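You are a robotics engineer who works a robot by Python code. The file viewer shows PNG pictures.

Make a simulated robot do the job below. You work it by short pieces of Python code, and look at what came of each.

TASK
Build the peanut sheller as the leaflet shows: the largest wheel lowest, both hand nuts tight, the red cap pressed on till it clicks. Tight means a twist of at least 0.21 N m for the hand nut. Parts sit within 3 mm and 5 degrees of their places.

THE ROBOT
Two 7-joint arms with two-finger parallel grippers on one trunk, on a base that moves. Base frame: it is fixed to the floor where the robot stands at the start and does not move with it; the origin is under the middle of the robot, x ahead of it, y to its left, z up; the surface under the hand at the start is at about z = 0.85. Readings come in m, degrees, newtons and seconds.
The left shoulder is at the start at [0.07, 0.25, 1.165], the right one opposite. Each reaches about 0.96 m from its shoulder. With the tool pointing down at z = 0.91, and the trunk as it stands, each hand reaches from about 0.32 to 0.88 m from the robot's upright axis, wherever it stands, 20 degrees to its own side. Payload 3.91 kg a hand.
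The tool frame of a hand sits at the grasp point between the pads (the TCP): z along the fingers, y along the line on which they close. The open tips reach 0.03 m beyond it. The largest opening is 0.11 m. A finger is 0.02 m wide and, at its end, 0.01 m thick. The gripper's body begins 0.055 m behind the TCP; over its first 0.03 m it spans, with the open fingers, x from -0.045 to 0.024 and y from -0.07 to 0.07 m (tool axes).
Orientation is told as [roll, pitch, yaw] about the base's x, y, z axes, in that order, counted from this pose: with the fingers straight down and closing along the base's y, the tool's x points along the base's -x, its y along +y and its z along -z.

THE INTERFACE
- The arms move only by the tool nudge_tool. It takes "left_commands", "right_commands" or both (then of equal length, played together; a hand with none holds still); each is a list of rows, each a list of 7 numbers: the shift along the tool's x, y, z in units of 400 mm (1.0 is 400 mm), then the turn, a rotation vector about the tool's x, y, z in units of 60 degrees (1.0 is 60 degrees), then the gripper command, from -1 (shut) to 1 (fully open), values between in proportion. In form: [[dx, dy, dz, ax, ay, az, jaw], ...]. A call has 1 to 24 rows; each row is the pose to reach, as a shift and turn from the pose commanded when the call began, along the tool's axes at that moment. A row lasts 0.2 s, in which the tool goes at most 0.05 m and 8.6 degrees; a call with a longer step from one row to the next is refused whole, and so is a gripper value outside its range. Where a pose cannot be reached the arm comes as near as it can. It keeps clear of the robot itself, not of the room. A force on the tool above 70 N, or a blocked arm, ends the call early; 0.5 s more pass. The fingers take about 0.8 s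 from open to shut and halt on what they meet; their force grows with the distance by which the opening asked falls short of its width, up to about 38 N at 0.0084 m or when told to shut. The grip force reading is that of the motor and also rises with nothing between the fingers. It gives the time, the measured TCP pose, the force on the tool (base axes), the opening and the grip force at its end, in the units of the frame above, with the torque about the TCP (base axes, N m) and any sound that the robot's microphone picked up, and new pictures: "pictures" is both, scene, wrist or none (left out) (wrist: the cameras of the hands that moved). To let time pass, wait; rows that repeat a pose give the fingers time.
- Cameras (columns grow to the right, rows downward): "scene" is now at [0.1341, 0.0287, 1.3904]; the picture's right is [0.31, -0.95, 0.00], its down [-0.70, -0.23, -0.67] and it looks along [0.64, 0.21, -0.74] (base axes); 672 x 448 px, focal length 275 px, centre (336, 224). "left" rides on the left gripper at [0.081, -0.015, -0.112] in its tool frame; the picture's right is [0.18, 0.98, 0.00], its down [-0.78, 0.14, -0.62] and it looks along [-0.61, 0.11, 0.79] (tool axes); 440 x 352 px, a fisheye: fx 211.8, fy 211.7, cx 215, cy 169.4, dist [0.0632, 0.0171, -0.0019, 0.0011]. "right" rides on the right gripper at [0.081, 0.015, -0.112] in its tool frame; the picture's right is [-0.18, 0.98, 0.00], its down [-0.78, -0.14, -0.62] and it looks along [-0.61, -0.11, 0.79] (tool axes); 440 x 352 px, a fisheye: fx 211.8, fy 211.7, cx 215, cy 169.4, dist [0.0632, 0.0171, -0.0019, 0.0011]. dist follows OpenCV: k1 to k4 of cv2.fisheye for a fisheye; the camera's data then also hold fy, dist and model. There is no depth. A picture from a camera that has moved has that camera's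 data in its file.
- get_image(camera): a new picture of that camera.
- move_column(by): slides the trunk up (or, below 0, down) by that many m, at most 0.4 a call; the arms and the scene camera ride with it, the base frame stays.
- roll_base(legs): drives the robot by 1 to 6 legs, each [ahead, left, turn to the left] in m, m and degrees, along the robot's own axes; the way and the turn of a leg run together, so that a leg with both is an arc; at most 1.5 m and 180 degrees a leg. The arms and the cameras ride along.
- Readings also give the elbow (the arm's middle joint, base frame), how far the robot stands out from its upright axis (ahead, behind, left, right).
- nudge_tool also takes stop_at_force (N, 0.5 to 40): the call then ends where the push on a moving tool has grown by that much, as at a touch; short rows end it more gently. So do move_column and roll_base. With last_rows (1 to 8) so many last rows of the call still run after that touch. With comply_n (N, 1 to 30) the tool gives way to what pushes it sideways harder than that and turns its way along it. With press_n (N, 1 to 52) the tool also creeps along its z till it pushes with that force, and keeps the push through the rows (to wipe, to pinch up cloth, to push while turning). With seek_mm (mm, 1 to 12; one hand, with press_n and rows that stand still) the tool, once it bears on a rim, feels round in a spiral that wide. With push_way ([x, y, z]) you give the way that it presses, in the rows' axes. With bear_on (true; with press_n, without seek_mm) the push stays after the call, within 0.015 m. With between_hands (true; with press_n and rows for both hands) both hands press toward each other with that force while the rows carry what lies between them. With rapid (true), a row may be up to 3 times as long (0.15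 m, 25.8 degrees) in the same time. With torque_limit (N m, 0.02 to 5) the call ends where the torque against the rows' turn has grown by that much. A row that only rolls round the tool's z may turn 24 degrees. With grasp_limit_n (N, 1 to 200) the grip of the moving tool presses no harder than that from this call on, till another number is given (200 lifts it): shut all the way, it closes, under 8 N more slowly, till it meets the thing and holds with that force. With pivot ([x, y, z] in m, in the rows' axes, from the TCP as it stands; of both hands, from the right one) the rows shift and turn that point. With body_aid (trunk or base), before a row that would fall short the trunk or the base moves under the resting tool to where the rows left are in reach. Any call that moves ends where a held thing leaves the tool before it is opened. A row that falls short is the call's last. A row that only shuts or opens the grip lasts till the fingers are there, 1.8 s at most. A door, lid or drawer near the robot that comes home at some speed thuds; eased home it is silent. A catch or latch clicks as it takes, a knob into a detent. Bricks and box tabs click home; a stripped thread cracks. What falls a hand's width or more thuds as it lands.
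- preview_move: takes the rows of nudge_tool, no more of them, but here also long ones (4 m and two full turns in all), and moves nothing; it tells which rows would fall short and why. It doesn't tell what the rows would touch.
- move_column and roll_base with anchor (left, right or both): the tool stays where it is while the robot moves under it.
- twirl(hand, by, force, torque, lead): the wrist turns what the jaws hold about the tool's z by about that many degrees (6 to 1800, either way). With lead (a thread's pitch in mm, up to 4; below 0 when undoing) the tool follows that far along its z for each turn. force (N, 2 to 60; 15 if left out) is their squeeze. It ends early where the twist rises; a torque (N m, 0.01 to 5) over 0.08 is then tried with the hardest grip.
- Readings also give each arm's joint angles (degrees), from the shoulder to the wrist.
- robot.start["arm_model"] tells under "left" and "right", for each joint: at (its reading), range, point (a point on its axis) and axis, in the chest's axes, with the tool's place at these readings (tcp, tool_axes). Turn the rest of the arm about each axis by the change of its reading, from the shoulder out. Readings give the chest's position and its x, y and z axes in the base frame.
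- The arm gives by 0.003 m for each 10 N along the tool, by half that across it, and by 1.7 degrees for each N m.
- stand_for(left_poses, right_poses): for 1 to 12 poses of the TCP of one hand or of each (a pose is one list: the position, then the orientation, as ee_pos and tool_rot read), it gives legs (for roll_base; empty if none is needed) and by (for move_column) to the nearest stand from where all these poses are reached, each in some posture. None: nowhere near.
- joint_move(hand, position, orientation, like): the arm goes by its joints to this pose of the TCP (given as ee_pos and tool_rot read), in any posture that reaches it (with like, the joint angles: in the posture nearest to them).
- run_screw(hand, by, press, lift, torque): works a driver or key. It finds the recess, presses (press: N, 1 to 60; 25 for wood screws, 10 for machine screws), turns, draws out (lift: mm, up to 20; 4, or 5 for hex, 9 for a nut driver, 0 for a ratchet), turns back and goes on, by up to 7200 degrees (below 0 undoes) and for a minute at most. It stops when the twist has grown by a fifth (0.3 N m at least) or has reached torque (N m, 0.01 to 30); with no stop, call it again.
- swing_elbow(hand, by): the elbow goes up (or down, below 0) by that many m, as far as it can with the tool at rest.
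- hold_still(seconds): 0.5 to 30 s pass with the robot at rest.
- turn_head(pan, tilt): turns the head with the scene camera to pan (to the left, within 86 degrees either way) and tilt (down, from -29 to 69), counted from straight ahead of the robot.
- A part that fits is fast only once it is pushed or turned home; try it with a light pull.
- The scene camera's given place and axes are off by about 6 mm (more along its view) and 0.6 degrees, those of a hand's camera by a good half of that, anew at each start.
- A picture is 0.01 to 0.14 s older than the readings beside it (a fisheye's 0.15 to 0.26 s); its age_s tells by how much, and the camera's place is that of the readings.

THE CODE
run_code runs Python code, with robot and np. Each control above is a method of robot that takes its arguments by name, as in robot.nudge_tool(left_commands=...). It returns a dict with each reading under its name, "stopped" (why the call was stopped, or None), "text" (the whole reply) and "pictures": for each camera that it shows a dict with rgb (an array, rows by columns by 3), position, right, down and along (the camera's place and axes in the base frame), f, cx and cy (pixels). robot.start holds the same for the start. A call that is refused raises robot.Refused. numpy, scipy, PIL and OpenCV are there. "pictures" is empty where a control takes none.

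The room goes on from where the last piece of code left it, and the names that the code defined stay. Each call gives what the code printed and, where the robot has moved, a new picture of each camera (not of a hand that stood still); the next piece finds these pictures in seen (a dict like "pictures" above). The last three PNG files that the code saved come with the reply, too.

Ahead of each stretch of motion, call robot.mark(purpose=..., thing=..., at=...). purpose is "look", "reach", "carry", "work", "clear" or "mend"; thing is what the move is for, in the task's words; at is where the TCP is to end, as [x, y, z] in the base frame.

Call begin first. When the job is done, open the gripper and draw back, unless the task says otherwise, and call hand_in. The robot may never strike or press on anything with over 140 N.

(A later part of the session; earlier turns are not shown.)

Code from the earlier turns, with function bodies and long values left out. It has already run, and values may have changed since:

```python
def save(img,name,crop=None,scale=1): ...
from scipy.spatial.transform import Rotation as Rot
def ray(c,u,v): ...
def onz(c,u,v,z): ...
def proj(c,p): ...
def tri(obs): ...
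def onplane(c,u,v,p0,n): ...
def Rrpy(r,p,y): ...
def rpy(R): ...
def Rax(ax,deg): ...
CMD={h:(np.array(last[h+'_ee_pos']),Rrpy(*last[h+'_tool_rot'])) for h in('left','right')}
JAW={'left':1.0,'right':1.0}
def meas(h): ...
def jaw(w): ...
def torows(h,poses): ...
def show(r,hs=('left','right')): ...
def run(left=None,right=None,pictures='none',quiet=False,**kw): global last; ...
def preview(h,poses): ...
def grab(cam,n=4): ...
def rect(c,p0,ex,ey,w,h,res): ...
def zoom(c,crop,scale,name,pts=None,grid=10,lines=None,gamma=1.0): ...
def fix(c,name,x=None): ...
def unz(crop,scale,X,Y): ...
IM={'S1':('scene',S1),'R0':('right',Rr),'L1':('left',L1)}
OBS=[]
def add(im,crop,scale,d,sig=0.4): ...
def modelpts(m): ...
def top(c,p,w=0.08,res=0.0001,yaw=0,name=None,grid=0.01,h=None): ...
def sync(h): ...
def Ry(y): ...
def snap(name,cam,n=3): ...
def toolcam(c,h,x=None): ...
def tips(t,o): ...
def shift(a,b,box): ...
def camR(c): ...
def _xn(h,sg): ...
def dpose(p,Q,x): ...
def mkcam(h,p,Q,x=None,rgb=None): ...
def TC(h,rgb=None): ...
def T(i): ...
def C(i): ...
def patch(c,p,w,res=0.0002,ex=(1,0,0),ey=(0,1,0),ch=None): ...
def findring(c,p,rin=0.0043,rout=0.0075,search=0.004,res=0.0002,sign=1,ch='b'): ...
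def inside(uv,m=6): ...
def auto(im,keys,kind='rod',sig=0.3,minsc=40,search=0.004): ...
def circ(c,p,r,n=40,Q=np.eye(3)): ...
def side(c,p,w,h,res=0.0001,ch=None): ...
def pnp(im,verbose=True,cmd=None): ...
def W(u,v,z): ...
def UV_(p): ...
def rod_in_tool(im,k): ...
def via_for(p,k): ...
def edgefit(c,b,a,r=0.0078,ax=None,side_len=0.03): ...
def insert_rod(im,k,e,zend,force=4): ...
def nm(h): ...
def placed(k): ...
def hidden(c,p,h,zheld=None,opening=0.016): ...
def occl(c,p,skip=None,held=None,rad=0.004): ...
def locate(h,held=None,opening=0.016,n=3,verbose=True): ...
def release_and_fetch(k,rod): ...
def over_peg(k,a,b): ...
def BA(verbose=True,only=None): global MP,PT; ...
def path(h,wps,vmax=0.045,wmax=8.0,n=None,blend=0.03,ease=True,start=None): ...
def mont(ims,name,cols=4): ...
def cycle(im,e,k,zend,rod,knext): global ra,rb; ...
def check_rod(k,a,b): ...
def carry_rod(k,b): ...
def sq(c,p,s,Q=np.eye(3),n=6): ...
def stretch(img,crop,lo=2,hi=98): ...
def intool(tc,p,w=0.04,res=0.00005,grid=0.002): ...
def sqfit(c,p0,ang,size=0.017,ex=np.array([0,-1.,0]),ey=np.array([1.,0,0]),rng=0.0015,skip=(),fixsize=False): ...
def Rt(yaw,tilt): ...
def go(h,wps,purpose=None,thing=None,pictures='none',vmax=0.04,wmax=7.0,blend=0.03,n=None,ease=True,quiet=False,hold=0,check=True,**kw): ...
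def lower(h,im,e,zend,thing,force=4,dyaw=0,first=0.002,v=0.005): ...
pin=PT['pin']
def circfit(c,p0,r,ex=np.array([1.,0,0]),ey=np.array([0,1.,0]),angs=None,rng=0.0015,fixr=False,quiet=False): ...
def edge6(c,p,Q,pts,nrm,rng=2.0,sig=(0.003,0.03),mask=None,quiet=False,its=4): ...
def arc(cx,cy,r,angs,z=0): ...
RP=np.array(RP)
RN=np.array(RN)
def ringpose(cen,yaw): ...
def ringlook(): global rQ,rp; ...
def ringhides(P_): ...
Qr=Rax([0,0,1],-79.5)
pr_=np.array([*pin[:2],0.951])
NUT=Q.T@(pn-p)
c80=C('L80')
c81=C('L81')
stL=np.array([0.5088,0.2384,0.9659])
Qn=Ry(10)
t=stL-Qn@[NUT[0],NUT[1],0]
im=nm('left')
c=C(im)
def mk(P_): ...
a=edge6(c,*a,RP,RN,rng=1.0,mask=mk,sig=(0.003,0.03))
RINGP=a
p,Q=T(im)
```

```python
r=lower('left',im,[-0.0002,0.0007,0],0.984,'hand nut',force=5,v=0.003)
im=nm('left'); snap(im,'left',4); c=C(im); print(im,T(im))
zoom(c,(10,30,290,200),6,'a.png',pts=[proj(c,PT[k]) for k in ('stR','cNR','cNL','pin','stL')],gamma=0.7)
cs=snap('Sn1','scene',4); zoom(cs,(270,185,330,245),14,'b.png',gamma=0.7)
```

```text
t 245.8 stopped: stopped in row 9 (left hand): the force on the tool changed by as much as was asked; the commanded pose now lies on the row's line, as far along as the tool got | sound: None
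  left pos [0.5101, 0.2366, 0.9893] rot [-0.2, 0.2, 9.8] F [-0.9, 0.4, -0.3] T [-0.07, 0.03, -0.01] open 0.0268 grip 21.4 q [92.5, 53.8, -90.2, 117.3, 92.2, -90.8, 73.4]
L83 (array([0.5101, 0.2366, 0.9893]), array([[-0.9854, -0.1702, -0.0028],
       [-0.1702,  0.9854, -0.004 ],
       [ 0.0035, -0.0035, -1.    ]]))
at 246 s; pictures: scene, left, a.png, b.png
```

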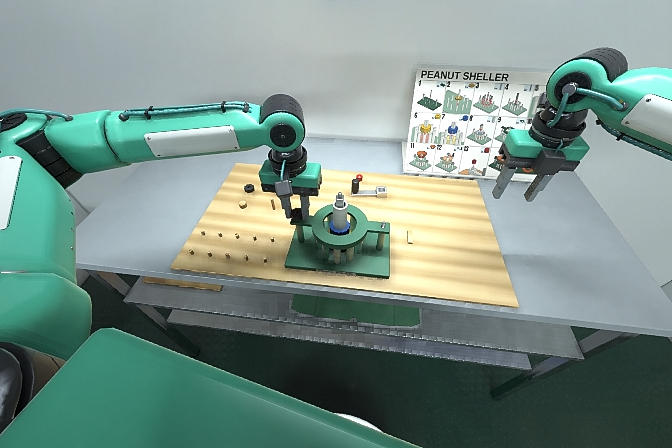

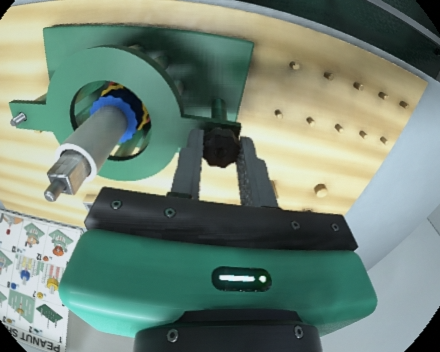

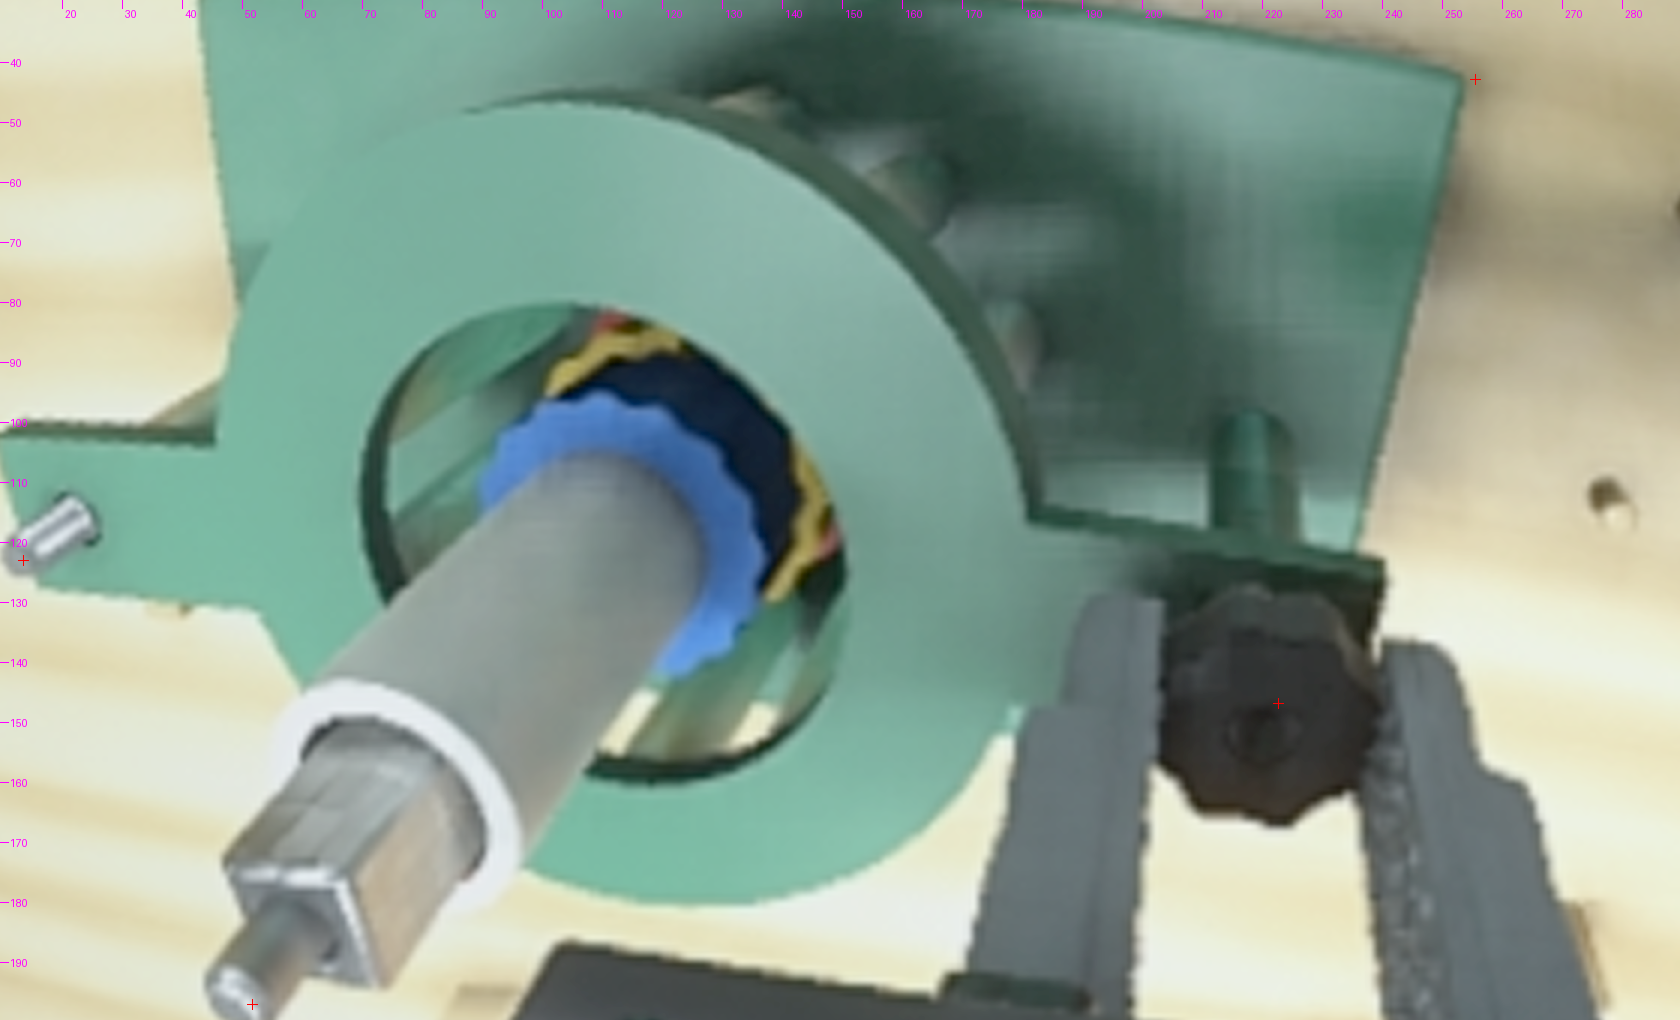

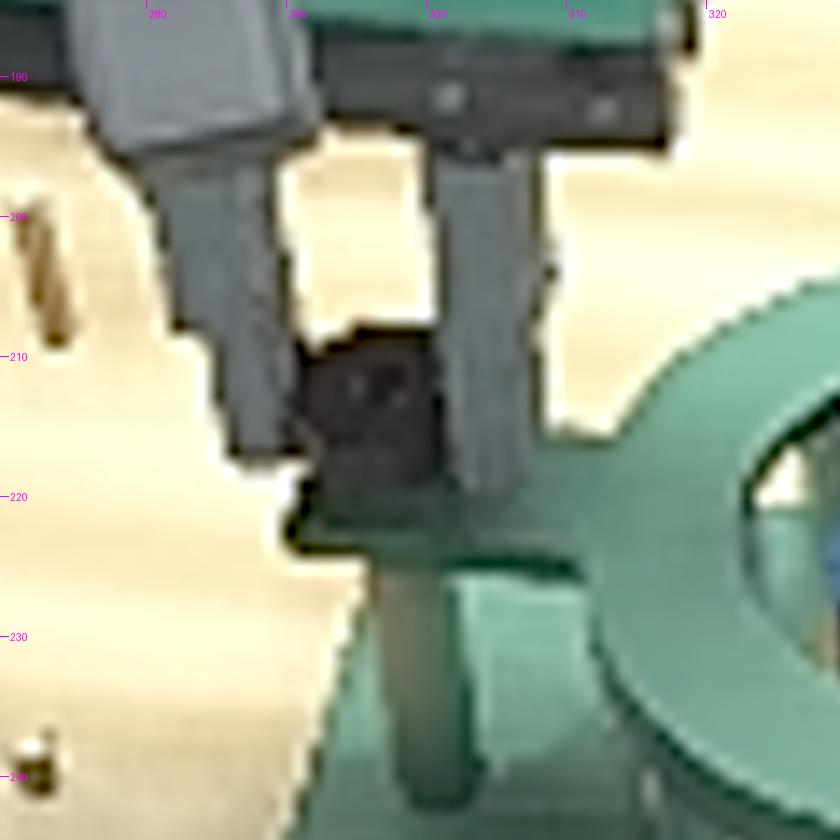

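```python
def nutview(i,scale=14):
    a=IM[i][1]['rgb'].astype(np.float32); s=a[135:162,208:232]; l,h=np.percentile(s,1),np.percentile(s,97); a=np.clip((a-l)/(h-l)*170,0,255).astype(np.uint8)
    return zoom(a,(198,120,244,172),scale,None,grid=5)
mont([nutview('L81',13),nutview('L82',13),nutview('L83',13)],'a.png')
def ringpnp(im,mk_=None,verbose=True):
    """hand pose from the seated ring's edges"""
    h=IM[im][0]
    for rng in (3.0,1.2):
        c=C(im); m=(lambda P_:mk_(c,P_))
        a=edge6(c,*RINGP,RP,RN,rng=rng,mask=m,sig=(0.003,0.003),quiet=True)
        OBS[:]=[o for o in OBS if not(o[0]==im and o[1].startswith('rg'))]
        for j,an in enumerate(np.radians(np.arange(0,360,60))):
            q=0.06*np.array([np.cos(an),np.sin(an),0]); PT['rg%d'%j]=RINGP[0]+RINGP[1]@q; OBS.append((im,'rg%d'%j,*proj(c,a[0]+a[1]@q),0.4))
        pnp(im,verbose and rng<2)
    return T(im)
def mkL(c,P_):
    uv=proj(c,P_)
    if hidden(c,P_,'left',opening=0.027) or np.linalg.norm(uv-[220,147])<24: return True
    L=proj(c,np.array([[*pin[:2],z] for z in np.linspace(0.952,1.04,30)])); return np.linalg.norm(L-uv,axis=1).min()<22
add(im,(10,30,290,200),6,{'cNL':(1462,73),'stR':(15,558),'pin':(232,995)},0.6)
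p,Q=ringpnp(im,mkL); print('stud in tool',Q.T@(stL-p))
```

```text
L83 n 9 rms 0.65 dev [-0.6  1.7  0.4] [0.02 0.04 0.04] {'cNL': [0.4, 1.0], 'pin': [1.2, 0.8]} pose [0.5095 0.2383 0.9897] [-0.17  0.24  9.84]
stud in tool [0.0006 0.0003 0.0238]
at 246 s; pictures: a.png
```

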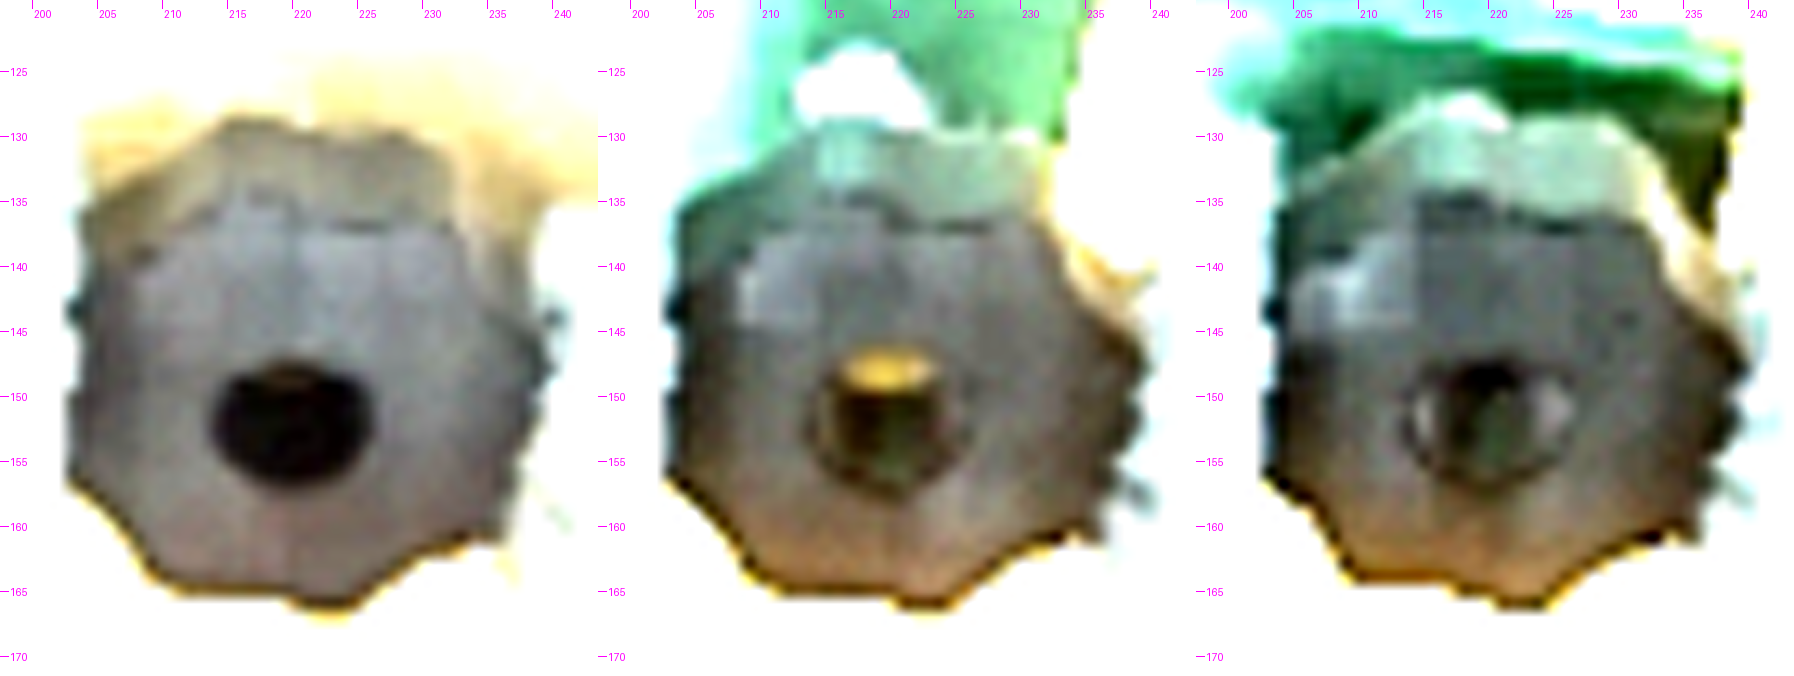

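```python
p,Q=meas('left')
robot.mark(purpose='work',thing='hand nut',at=[float(p[0]),float(p[1]),float(p[2]-0.0025)])
r=robot.twirl(hand='left',by=720,force=15,torque=0.3,lead=1.25); last=r; print(r['text'])
CMD['left']=meas('left'); JAW['left']=jaw(r['left_opening'])
im=nm('left'); snap(im,'left',4); c=C(im)
zoom(c,(10,30,400,230),4,'a.png',pts=[proj(c,PT[k]) for k in ('stR','cNR','cNL','pin','stL')],gamma=0.7)
cs=snap('Sn2','scene',4); zoom(cs,(270,185,330,245),14,'b.png',gamma=0.7)
```

```text
t: 283.4
left_ee_pos: [0.5099, 0.2373, 0.9871]
left_tool_rot: [-0.1, -0.5, -170.6]
left_contact_force: [-0.3, -0.2, -0.4]
left_mean force: [-0.2, 0.09, -0.01]
left_wrist_torque: [-0.03, -0.02, -0.04]
left_opening: 0.0423
left_grasp_force: 0.1
left_joint angles: [68.6, 49.7, -60.9, 117.0, 83.3, -107.3, -107.6]
left_elbow: [0.3269, 0.544, 1.0737]
right_ee_pos: [0.6282, -0.1826, 1.0582]
right_tool_rot: [-0.1, 0.4, -170.1]
right_contact_force: [0.2, -0.4, -0.4]
right_mean force: [-0.08, -0.04, 0.11]
right_wrist_torque: [-0.01, -0.02, -0.03]
right_opening: 0.05
right_grasp_force: 0.0
right_joint angles: [100.2, 37.1, -91.6, 92.2, -82.1, 93.7, 45.4]
right_elbow: [0.3972, -0.4752, 1.2216]
trunk travel left (down, up): [-0.599, 0.341]
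robot x, y, heading: [-0.0009, -0.0001, 0.3]
stands out: [0.735, 0.29, 0.625, 0.548]
chest position: [0.005, 0.0013, 1.1632]
chest axes: [[1.0, 0.0, -0.0041], [0.0, 1.0, -0.0003], [0.0041, 0.0003, 1.0]]
head pan, tilt: [18.3, 47.5]
fingers rolled: 720.0
strokes: 5
at 283 s; pictures: scene, left, a.png, b.png
```

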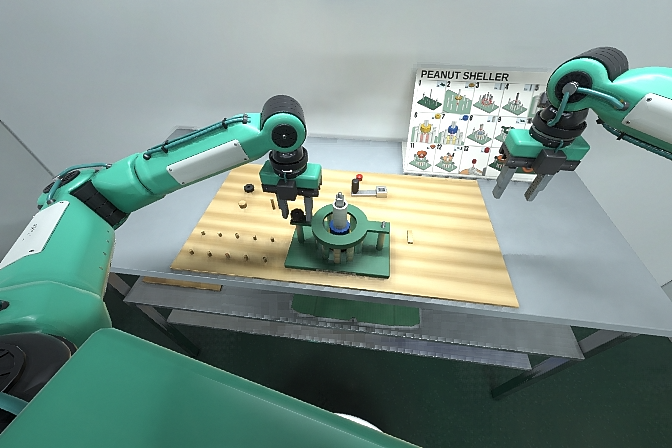

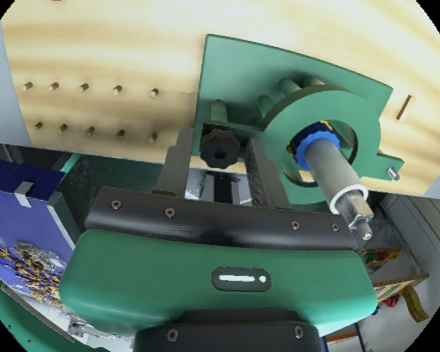

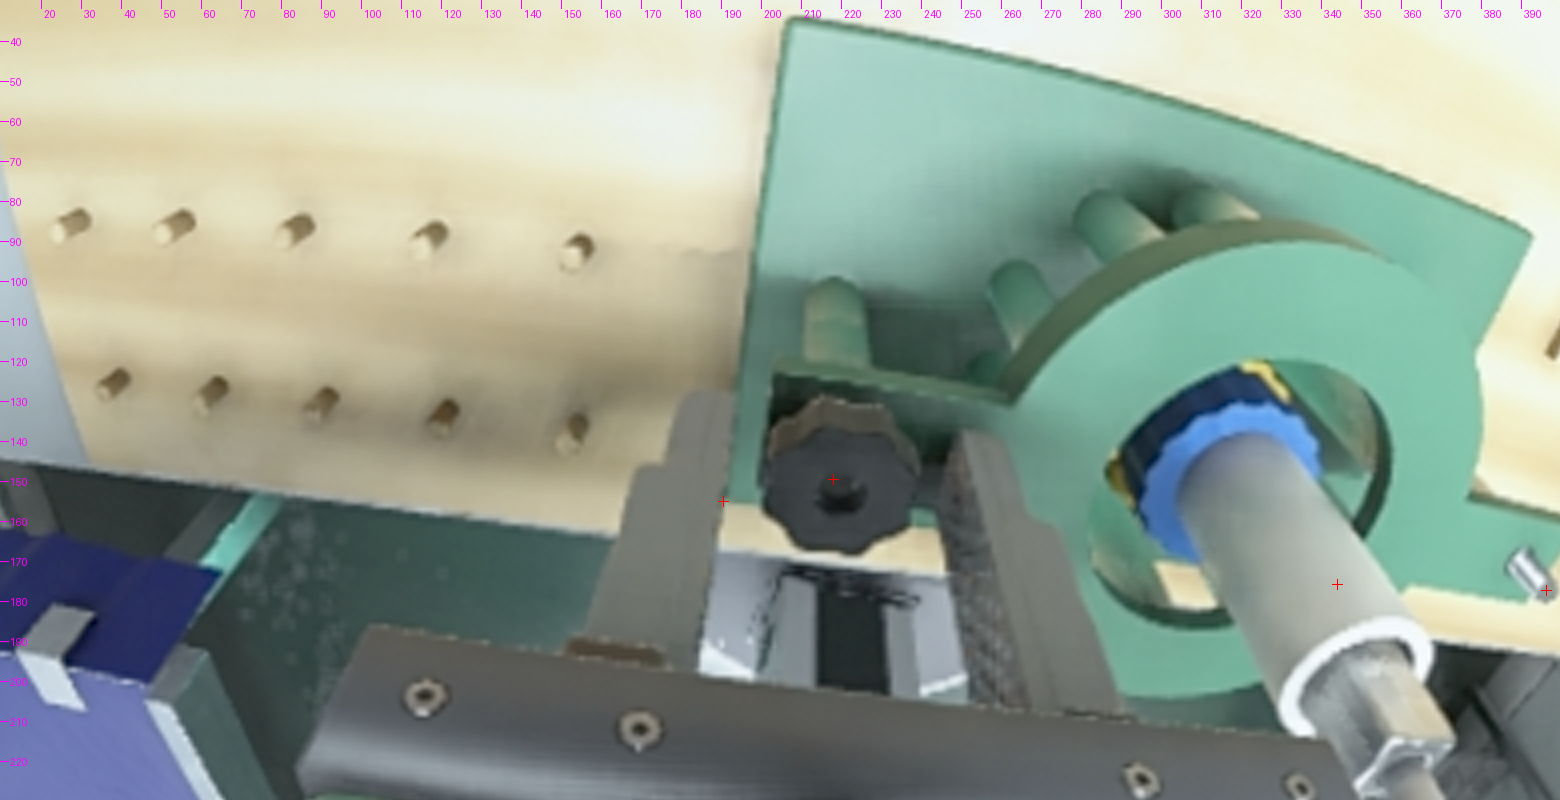

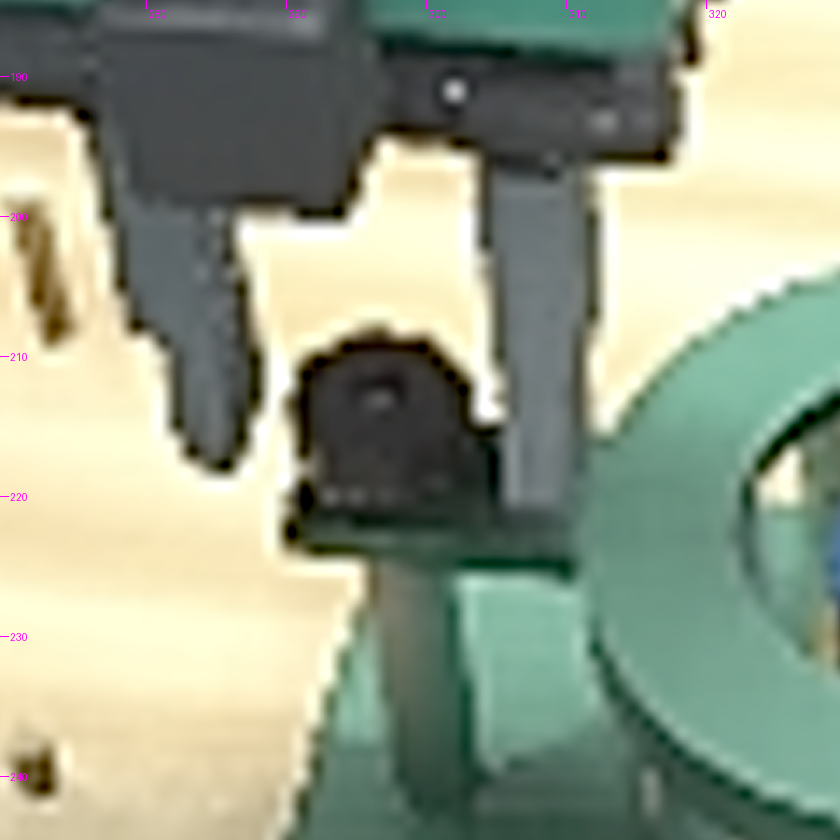

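```python
add(im,(10,30,400,230),4,{'cFL':(788,17),'cFR':(1532,235),'stR':(1548,590)},0.6)
def mkL(c,P_,op=0.042):
    uv=proj(c,P_)
    if hidden(c,P_,'left',opening=op) or np.linalg.norm(uv-[220,147])<24: return True
    L=proj(c,np.array([[*pin[:2],z] for z in np.linspace(0.952,1.04,30)])); return np.linalg.norm(L-uv,axis=1).min()<22
p,Q=ringpnp(im,mkL); c=C(im); print('stud in tool',Q.T@(stL-p))
zs=(0.970,0.973,0.976)
mont([nutview(im,13),zoom(c,(198,120,244,172),13,None,grid=5,gamma=0.6,pts=[proj(c,[*stL[:2],z]) for z in zs],lines=[circ(c,np.array([*stL[:2],0.971]),0.0045),circ(c,np.array([*stL[:2],0.971]),0.0145)])],'a.png')
```

```text
L84 n 9 rms 0.80 dev [ 0.7  1.  -0.6] [0.06 0.03 0.03] {'cFL': [-0.1, 1.6], 'cFR': [0.6, 0.7], 'stR': [-0.1, 1.4]} pose [0.5106 0.2383 0.9865] [  -0.16   -0.52 -170.57]
stud in tool [-0.0016 -0.0004  0.0206]
at 283 s; pictures: a.png
```

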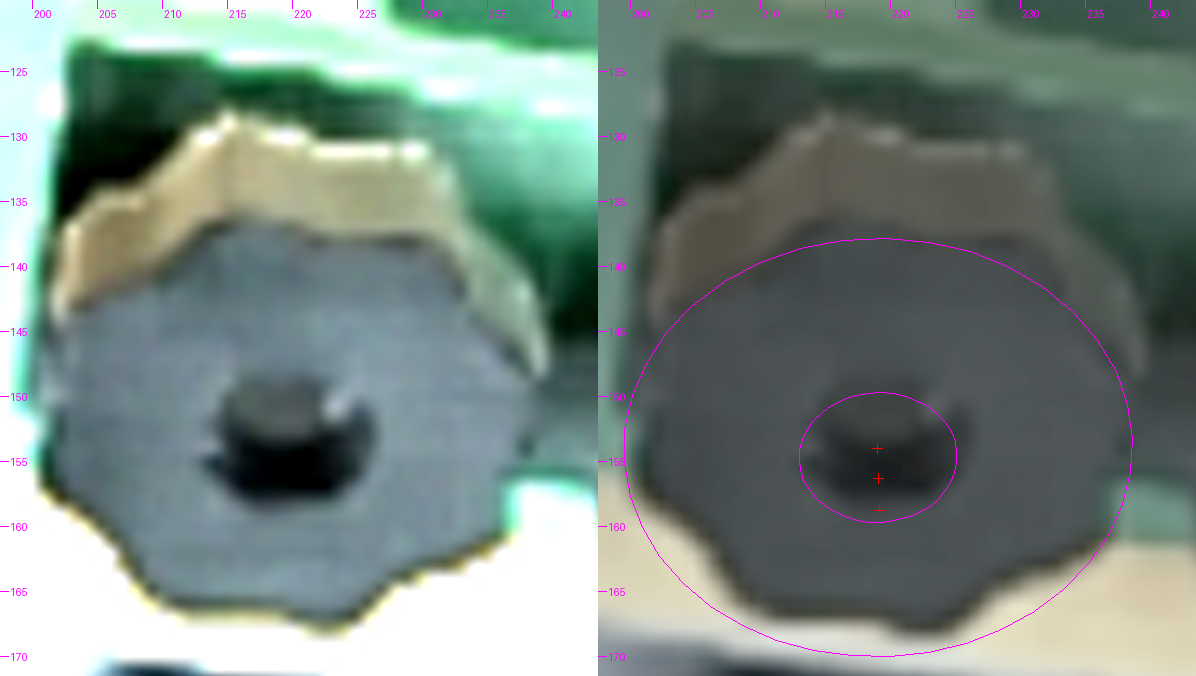

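```python
p,Q=meas('left')
robot.mark(purpose='work',thing='hand nut',at=[float(p[0]),float(p[1]),float(p[2]-0.003)])
r=robot.twirl(hand='left',by=1260,force=15,torque=0.3,lead=1.25); last=r; print(r['text'])
CMD['left']=meas('left'); JAW['left']=jaw(r['left_opening'])
im=nm('left'); snap(im,'left',4); c=C(im)
zoom(c,(10,10,430,230),4,'a.png',pts=[proj(c,PT[k]) for k in ('stR','cNR','cNL','cFL','cFR','pin','stL')],gamma=0.7)
cs=snap('Sn3','scene',4); mont([nutview(im,13),zoom(cs,(270,185,330,245),12,None,gamma=0.7)],'b.png')
```

```text
t: 336.0
left_ee_pos: [0.5084, 0.2377, 0.9848]
left_tool_rot: [-0.7, -0.2, -151.8]
left_contact_force: [0.6, 1.2, 0.7]
left_mean force: [-0.15, 0.26, 0.25]
left_wrist_torque: [0.01, 0.0, 0.02]
left_opening: 0.0429
left_grasp_force: 0.1
left_joint angles: [63.5, 47.5, -54.7, 117.2, 80.3, -111.6, -89.4]
left_elbow: [0.3275, 0.5331, 1.0465]
right_ee_pos: [0.6282, -0.1826, 1.0581]
right_tool_rot: [-0.1, 0.4, -170.1]
right_contact_force: [-0.2, -0.2, -0.4]
right_mean force: [-0.09, 0.08, 0.04]
right_wrist_torque: [0.01, 0.0, -0.02]
right_opening: 0.05
right_grasp_force: 0.1
right_joint angles: [100.2, 37.1, -91.6, 92.2, -82.1, 93.7, 45.4]
right_elbow: [0.3972, -0.4752, 1.2216]
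trunk travel left (down, up): [-0.598, 0.342]
robot x, y, heading: [-0.0009, -0.0001, 0.3]
stands out: [0.735, 0.29, 0.617, 0.548]
chest position: [0.005, 0.0013, 1.1632]
chest axes: [[1.0, 0.0, -0.0041], [0.0, 1.0, -0.0003], [0.0041, 0.0003, 1.0]]
head pan, tilt: [18.3, 47.5]
fingers rolled: 726.0
strokes: 6
stopped: the twist at the wrist rose to the torque asked for
at 336 s; pictures: scene, left, a.png, b.png
```

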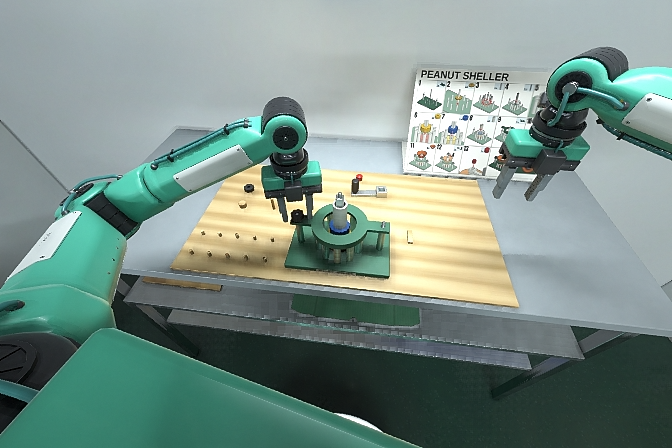

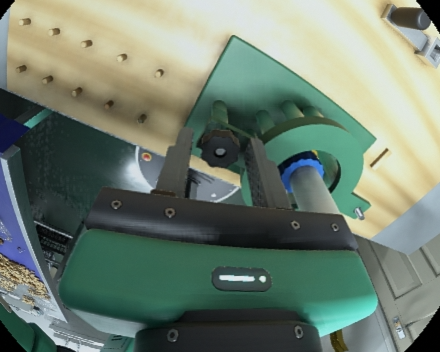

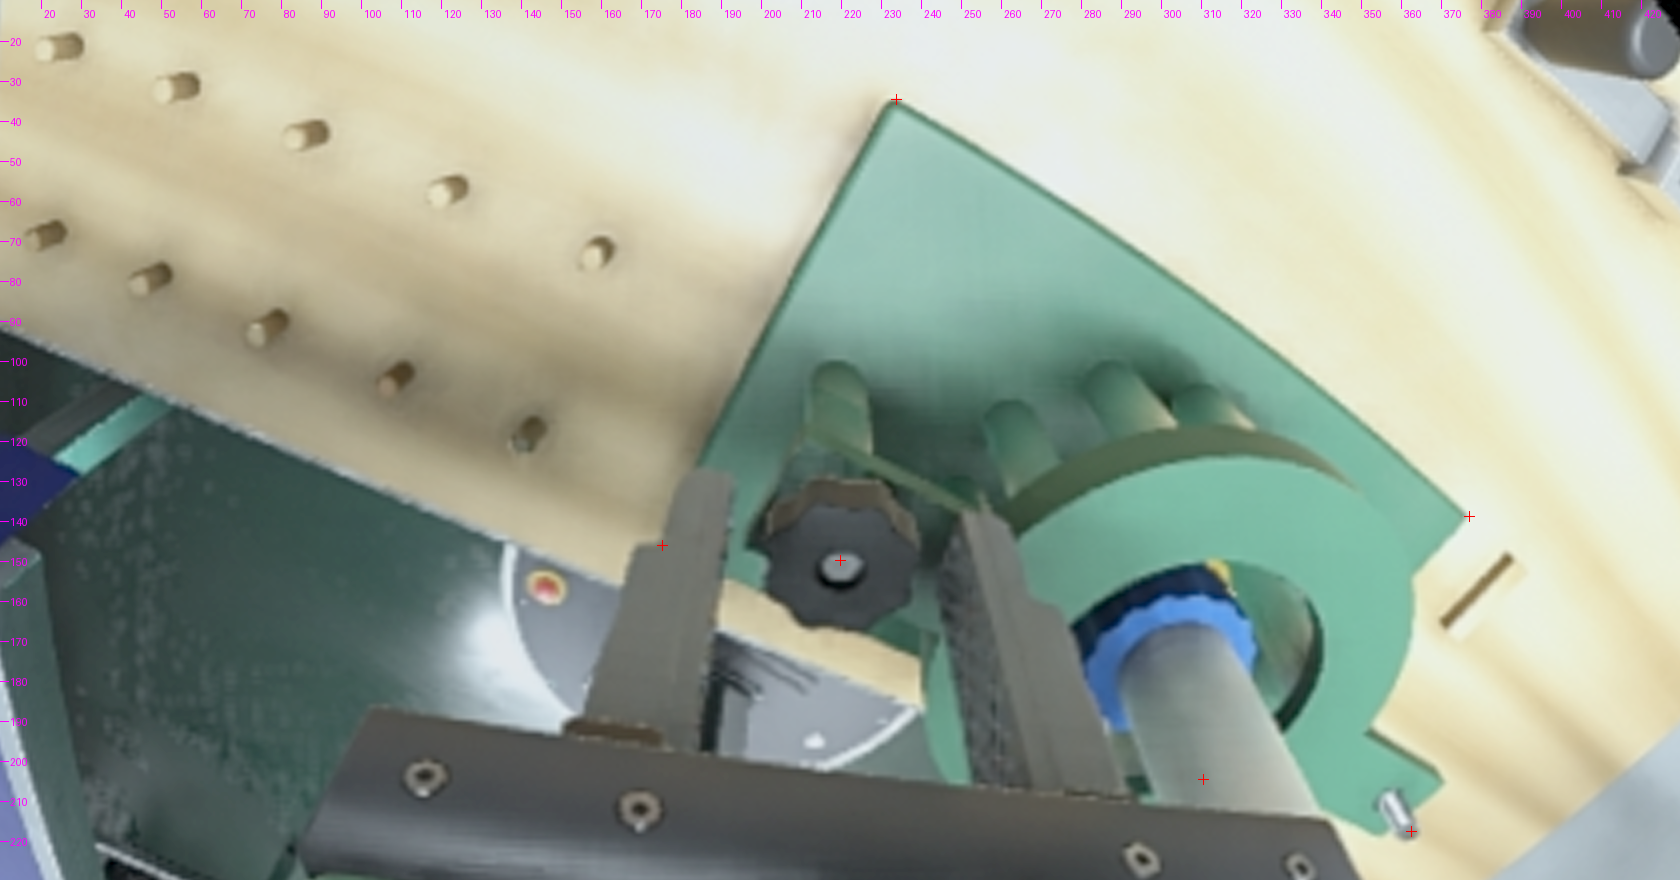

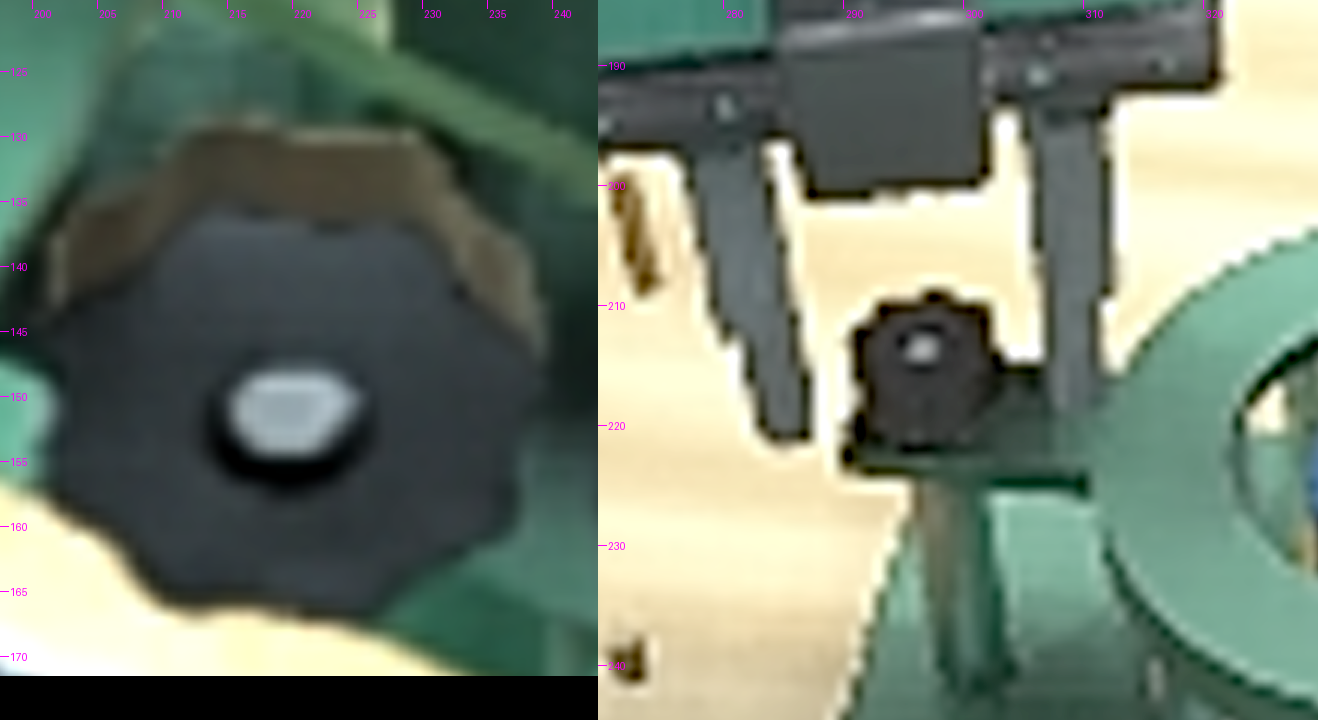

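```python
nB=PT['nutB']; p,Q=CMD['left']
r=go('left',[(p+[0,0,0.03],Ry(-146),None),(np.array([0.55,0.32,1.035]),Ry(-95),jaw(0.044)),(np.array([0.635,0.445,1.0]),Ry(-25),jaw(0.044)),(np.array([nB[0],nB[1],0.930]),Ry(-11.5),jaw(0.044))],'reach','second hand nut',vmax=0.035,wmax=8,blend=0.03,ease='soft',hold=1)
print(r['left_elbow'])
im=nm('left'); snap(im,'left',4); c=C(im); print(im,T(im))
zoom(c,(0,0,340,260),4,'a.png',pts=[proj(c,PT[k]) for k in ('nutB','cFL','stL','cap','crank','knob','cFR')],gamma=0.8)
top(c,nB,0.06,0.0001,name='b.png')
```

```text
t 340.7 stopped: None | sound: None
  left pos [0.6494, 0.4668, 0.9309] rot [0.2, -0.4, -11.3] F [-0.6, -0.5, -0.2] T [-0.03, 0.01, 0.04] open 0.0436 grip 0.0 q [70.7, 57.1, -66.7, 80.2, 78.2, -94.5, 9.1]
  err mm [-0.4  1.3  0.9] deg [ 0.12 -0.43  0.2 ]
[0.2918, 0.5738, 1.0978]
L86 (array([0.6494, 0.4668, 0.9309]), array([[-0.9806,  0.1959,  0.0075],
       [ 0.1959,  0.9806,  0.0021],
       [-0.007 ,  0.0035, -1.    ]]))
at 341 s; pictures: scene, left, a.png, b.png
```

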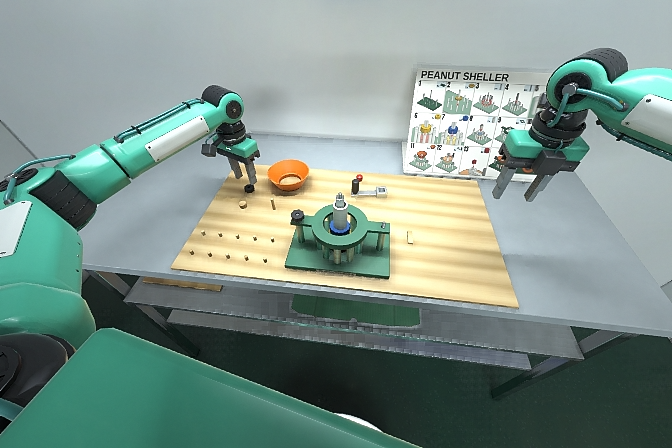

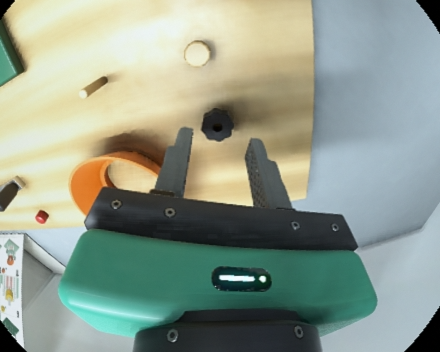

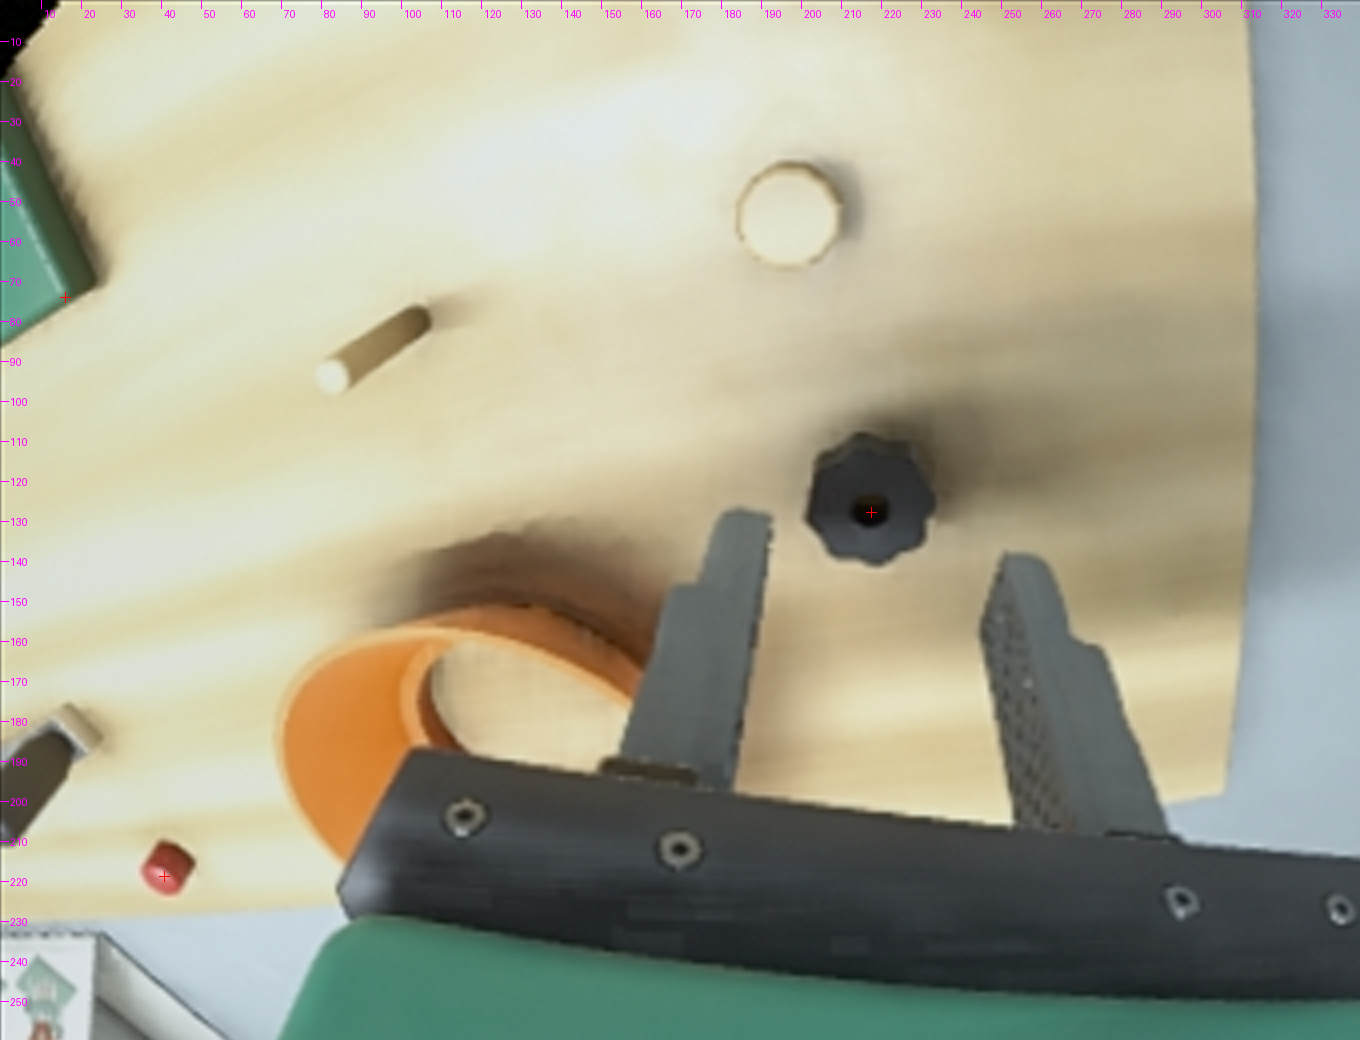

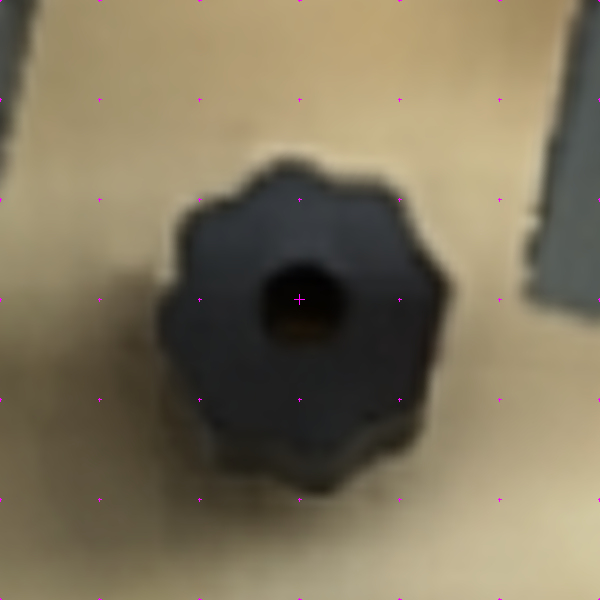

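```python
add(im,(0,0,340,260),4,{'cFL':(67,297),'nutB':(868,509)},0.4); pnp(im); c=C(im); pn=onz(c,*unz((0,0,340,260),4,868,509),0.8744); print(pn)
CMD['left']=T(im)
r=go('left',[(np.array([pn[0],pn[1],0.8918]),Ry(-16),jaw(0.040))],'reach','second hand nut',vmax=0.02,ease='soft')
p,Q=CMD['left']
r=run(left=[(p,Q,-1.0)],grasp_limit_n=25)
im=nm('left'); snap(im,'left',4); c=C(im); tc=TC('left',c['rgb'])
mont([nutview('L81',13),nutview(im,13)],'b.png')
zoom(c,(0,0,340,270),4,'a.png',pts=[proj(c,PT[k]) for k in ('nutB','cFL','stL','cap','crank','knob','cFR','bFL')],gamma=0.8)
```

```text
L86 n 2 rms 0.63 dev [0.5 0.1 0.3] [-0.02  0.01 -0.03] {} pose [0.6499 0.4669 0.9312] [  0.18  -0.4  -11.33]
[0.6496 0.4649 0.8744]
t 342.0 stopped: None | sound: None
  left pos [0.6507, 0.4658, 0.8911] rot [0.0, 0.0, -15.8] F [-0.8, -0.5, 0.6] T [-0.01, -0.01, -0.01] open 0.0404 grip 0.0 q [67.5, 56.5, -67.3, 79.3, 77.3, -90.9, 4.4]
  err mm [ 1.1  0.9 -0.7] deg [ 0.  -0.   0.2]
t 343.2 stopped: None | sound: None
  left pos [0.6508, 0.4663, 0.8913] rot [-0.2, 0.3, -15.8] F [0.3, -0.6, 0.3] T [0.0, 0.0, -0.01] open 0.027 grip 22.4 q [67.5, 56.4, -67.2, 79.0, 77.4, -91.2, 4.2]
at 343 s; pictures: scene, left, b.png, a.png
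```

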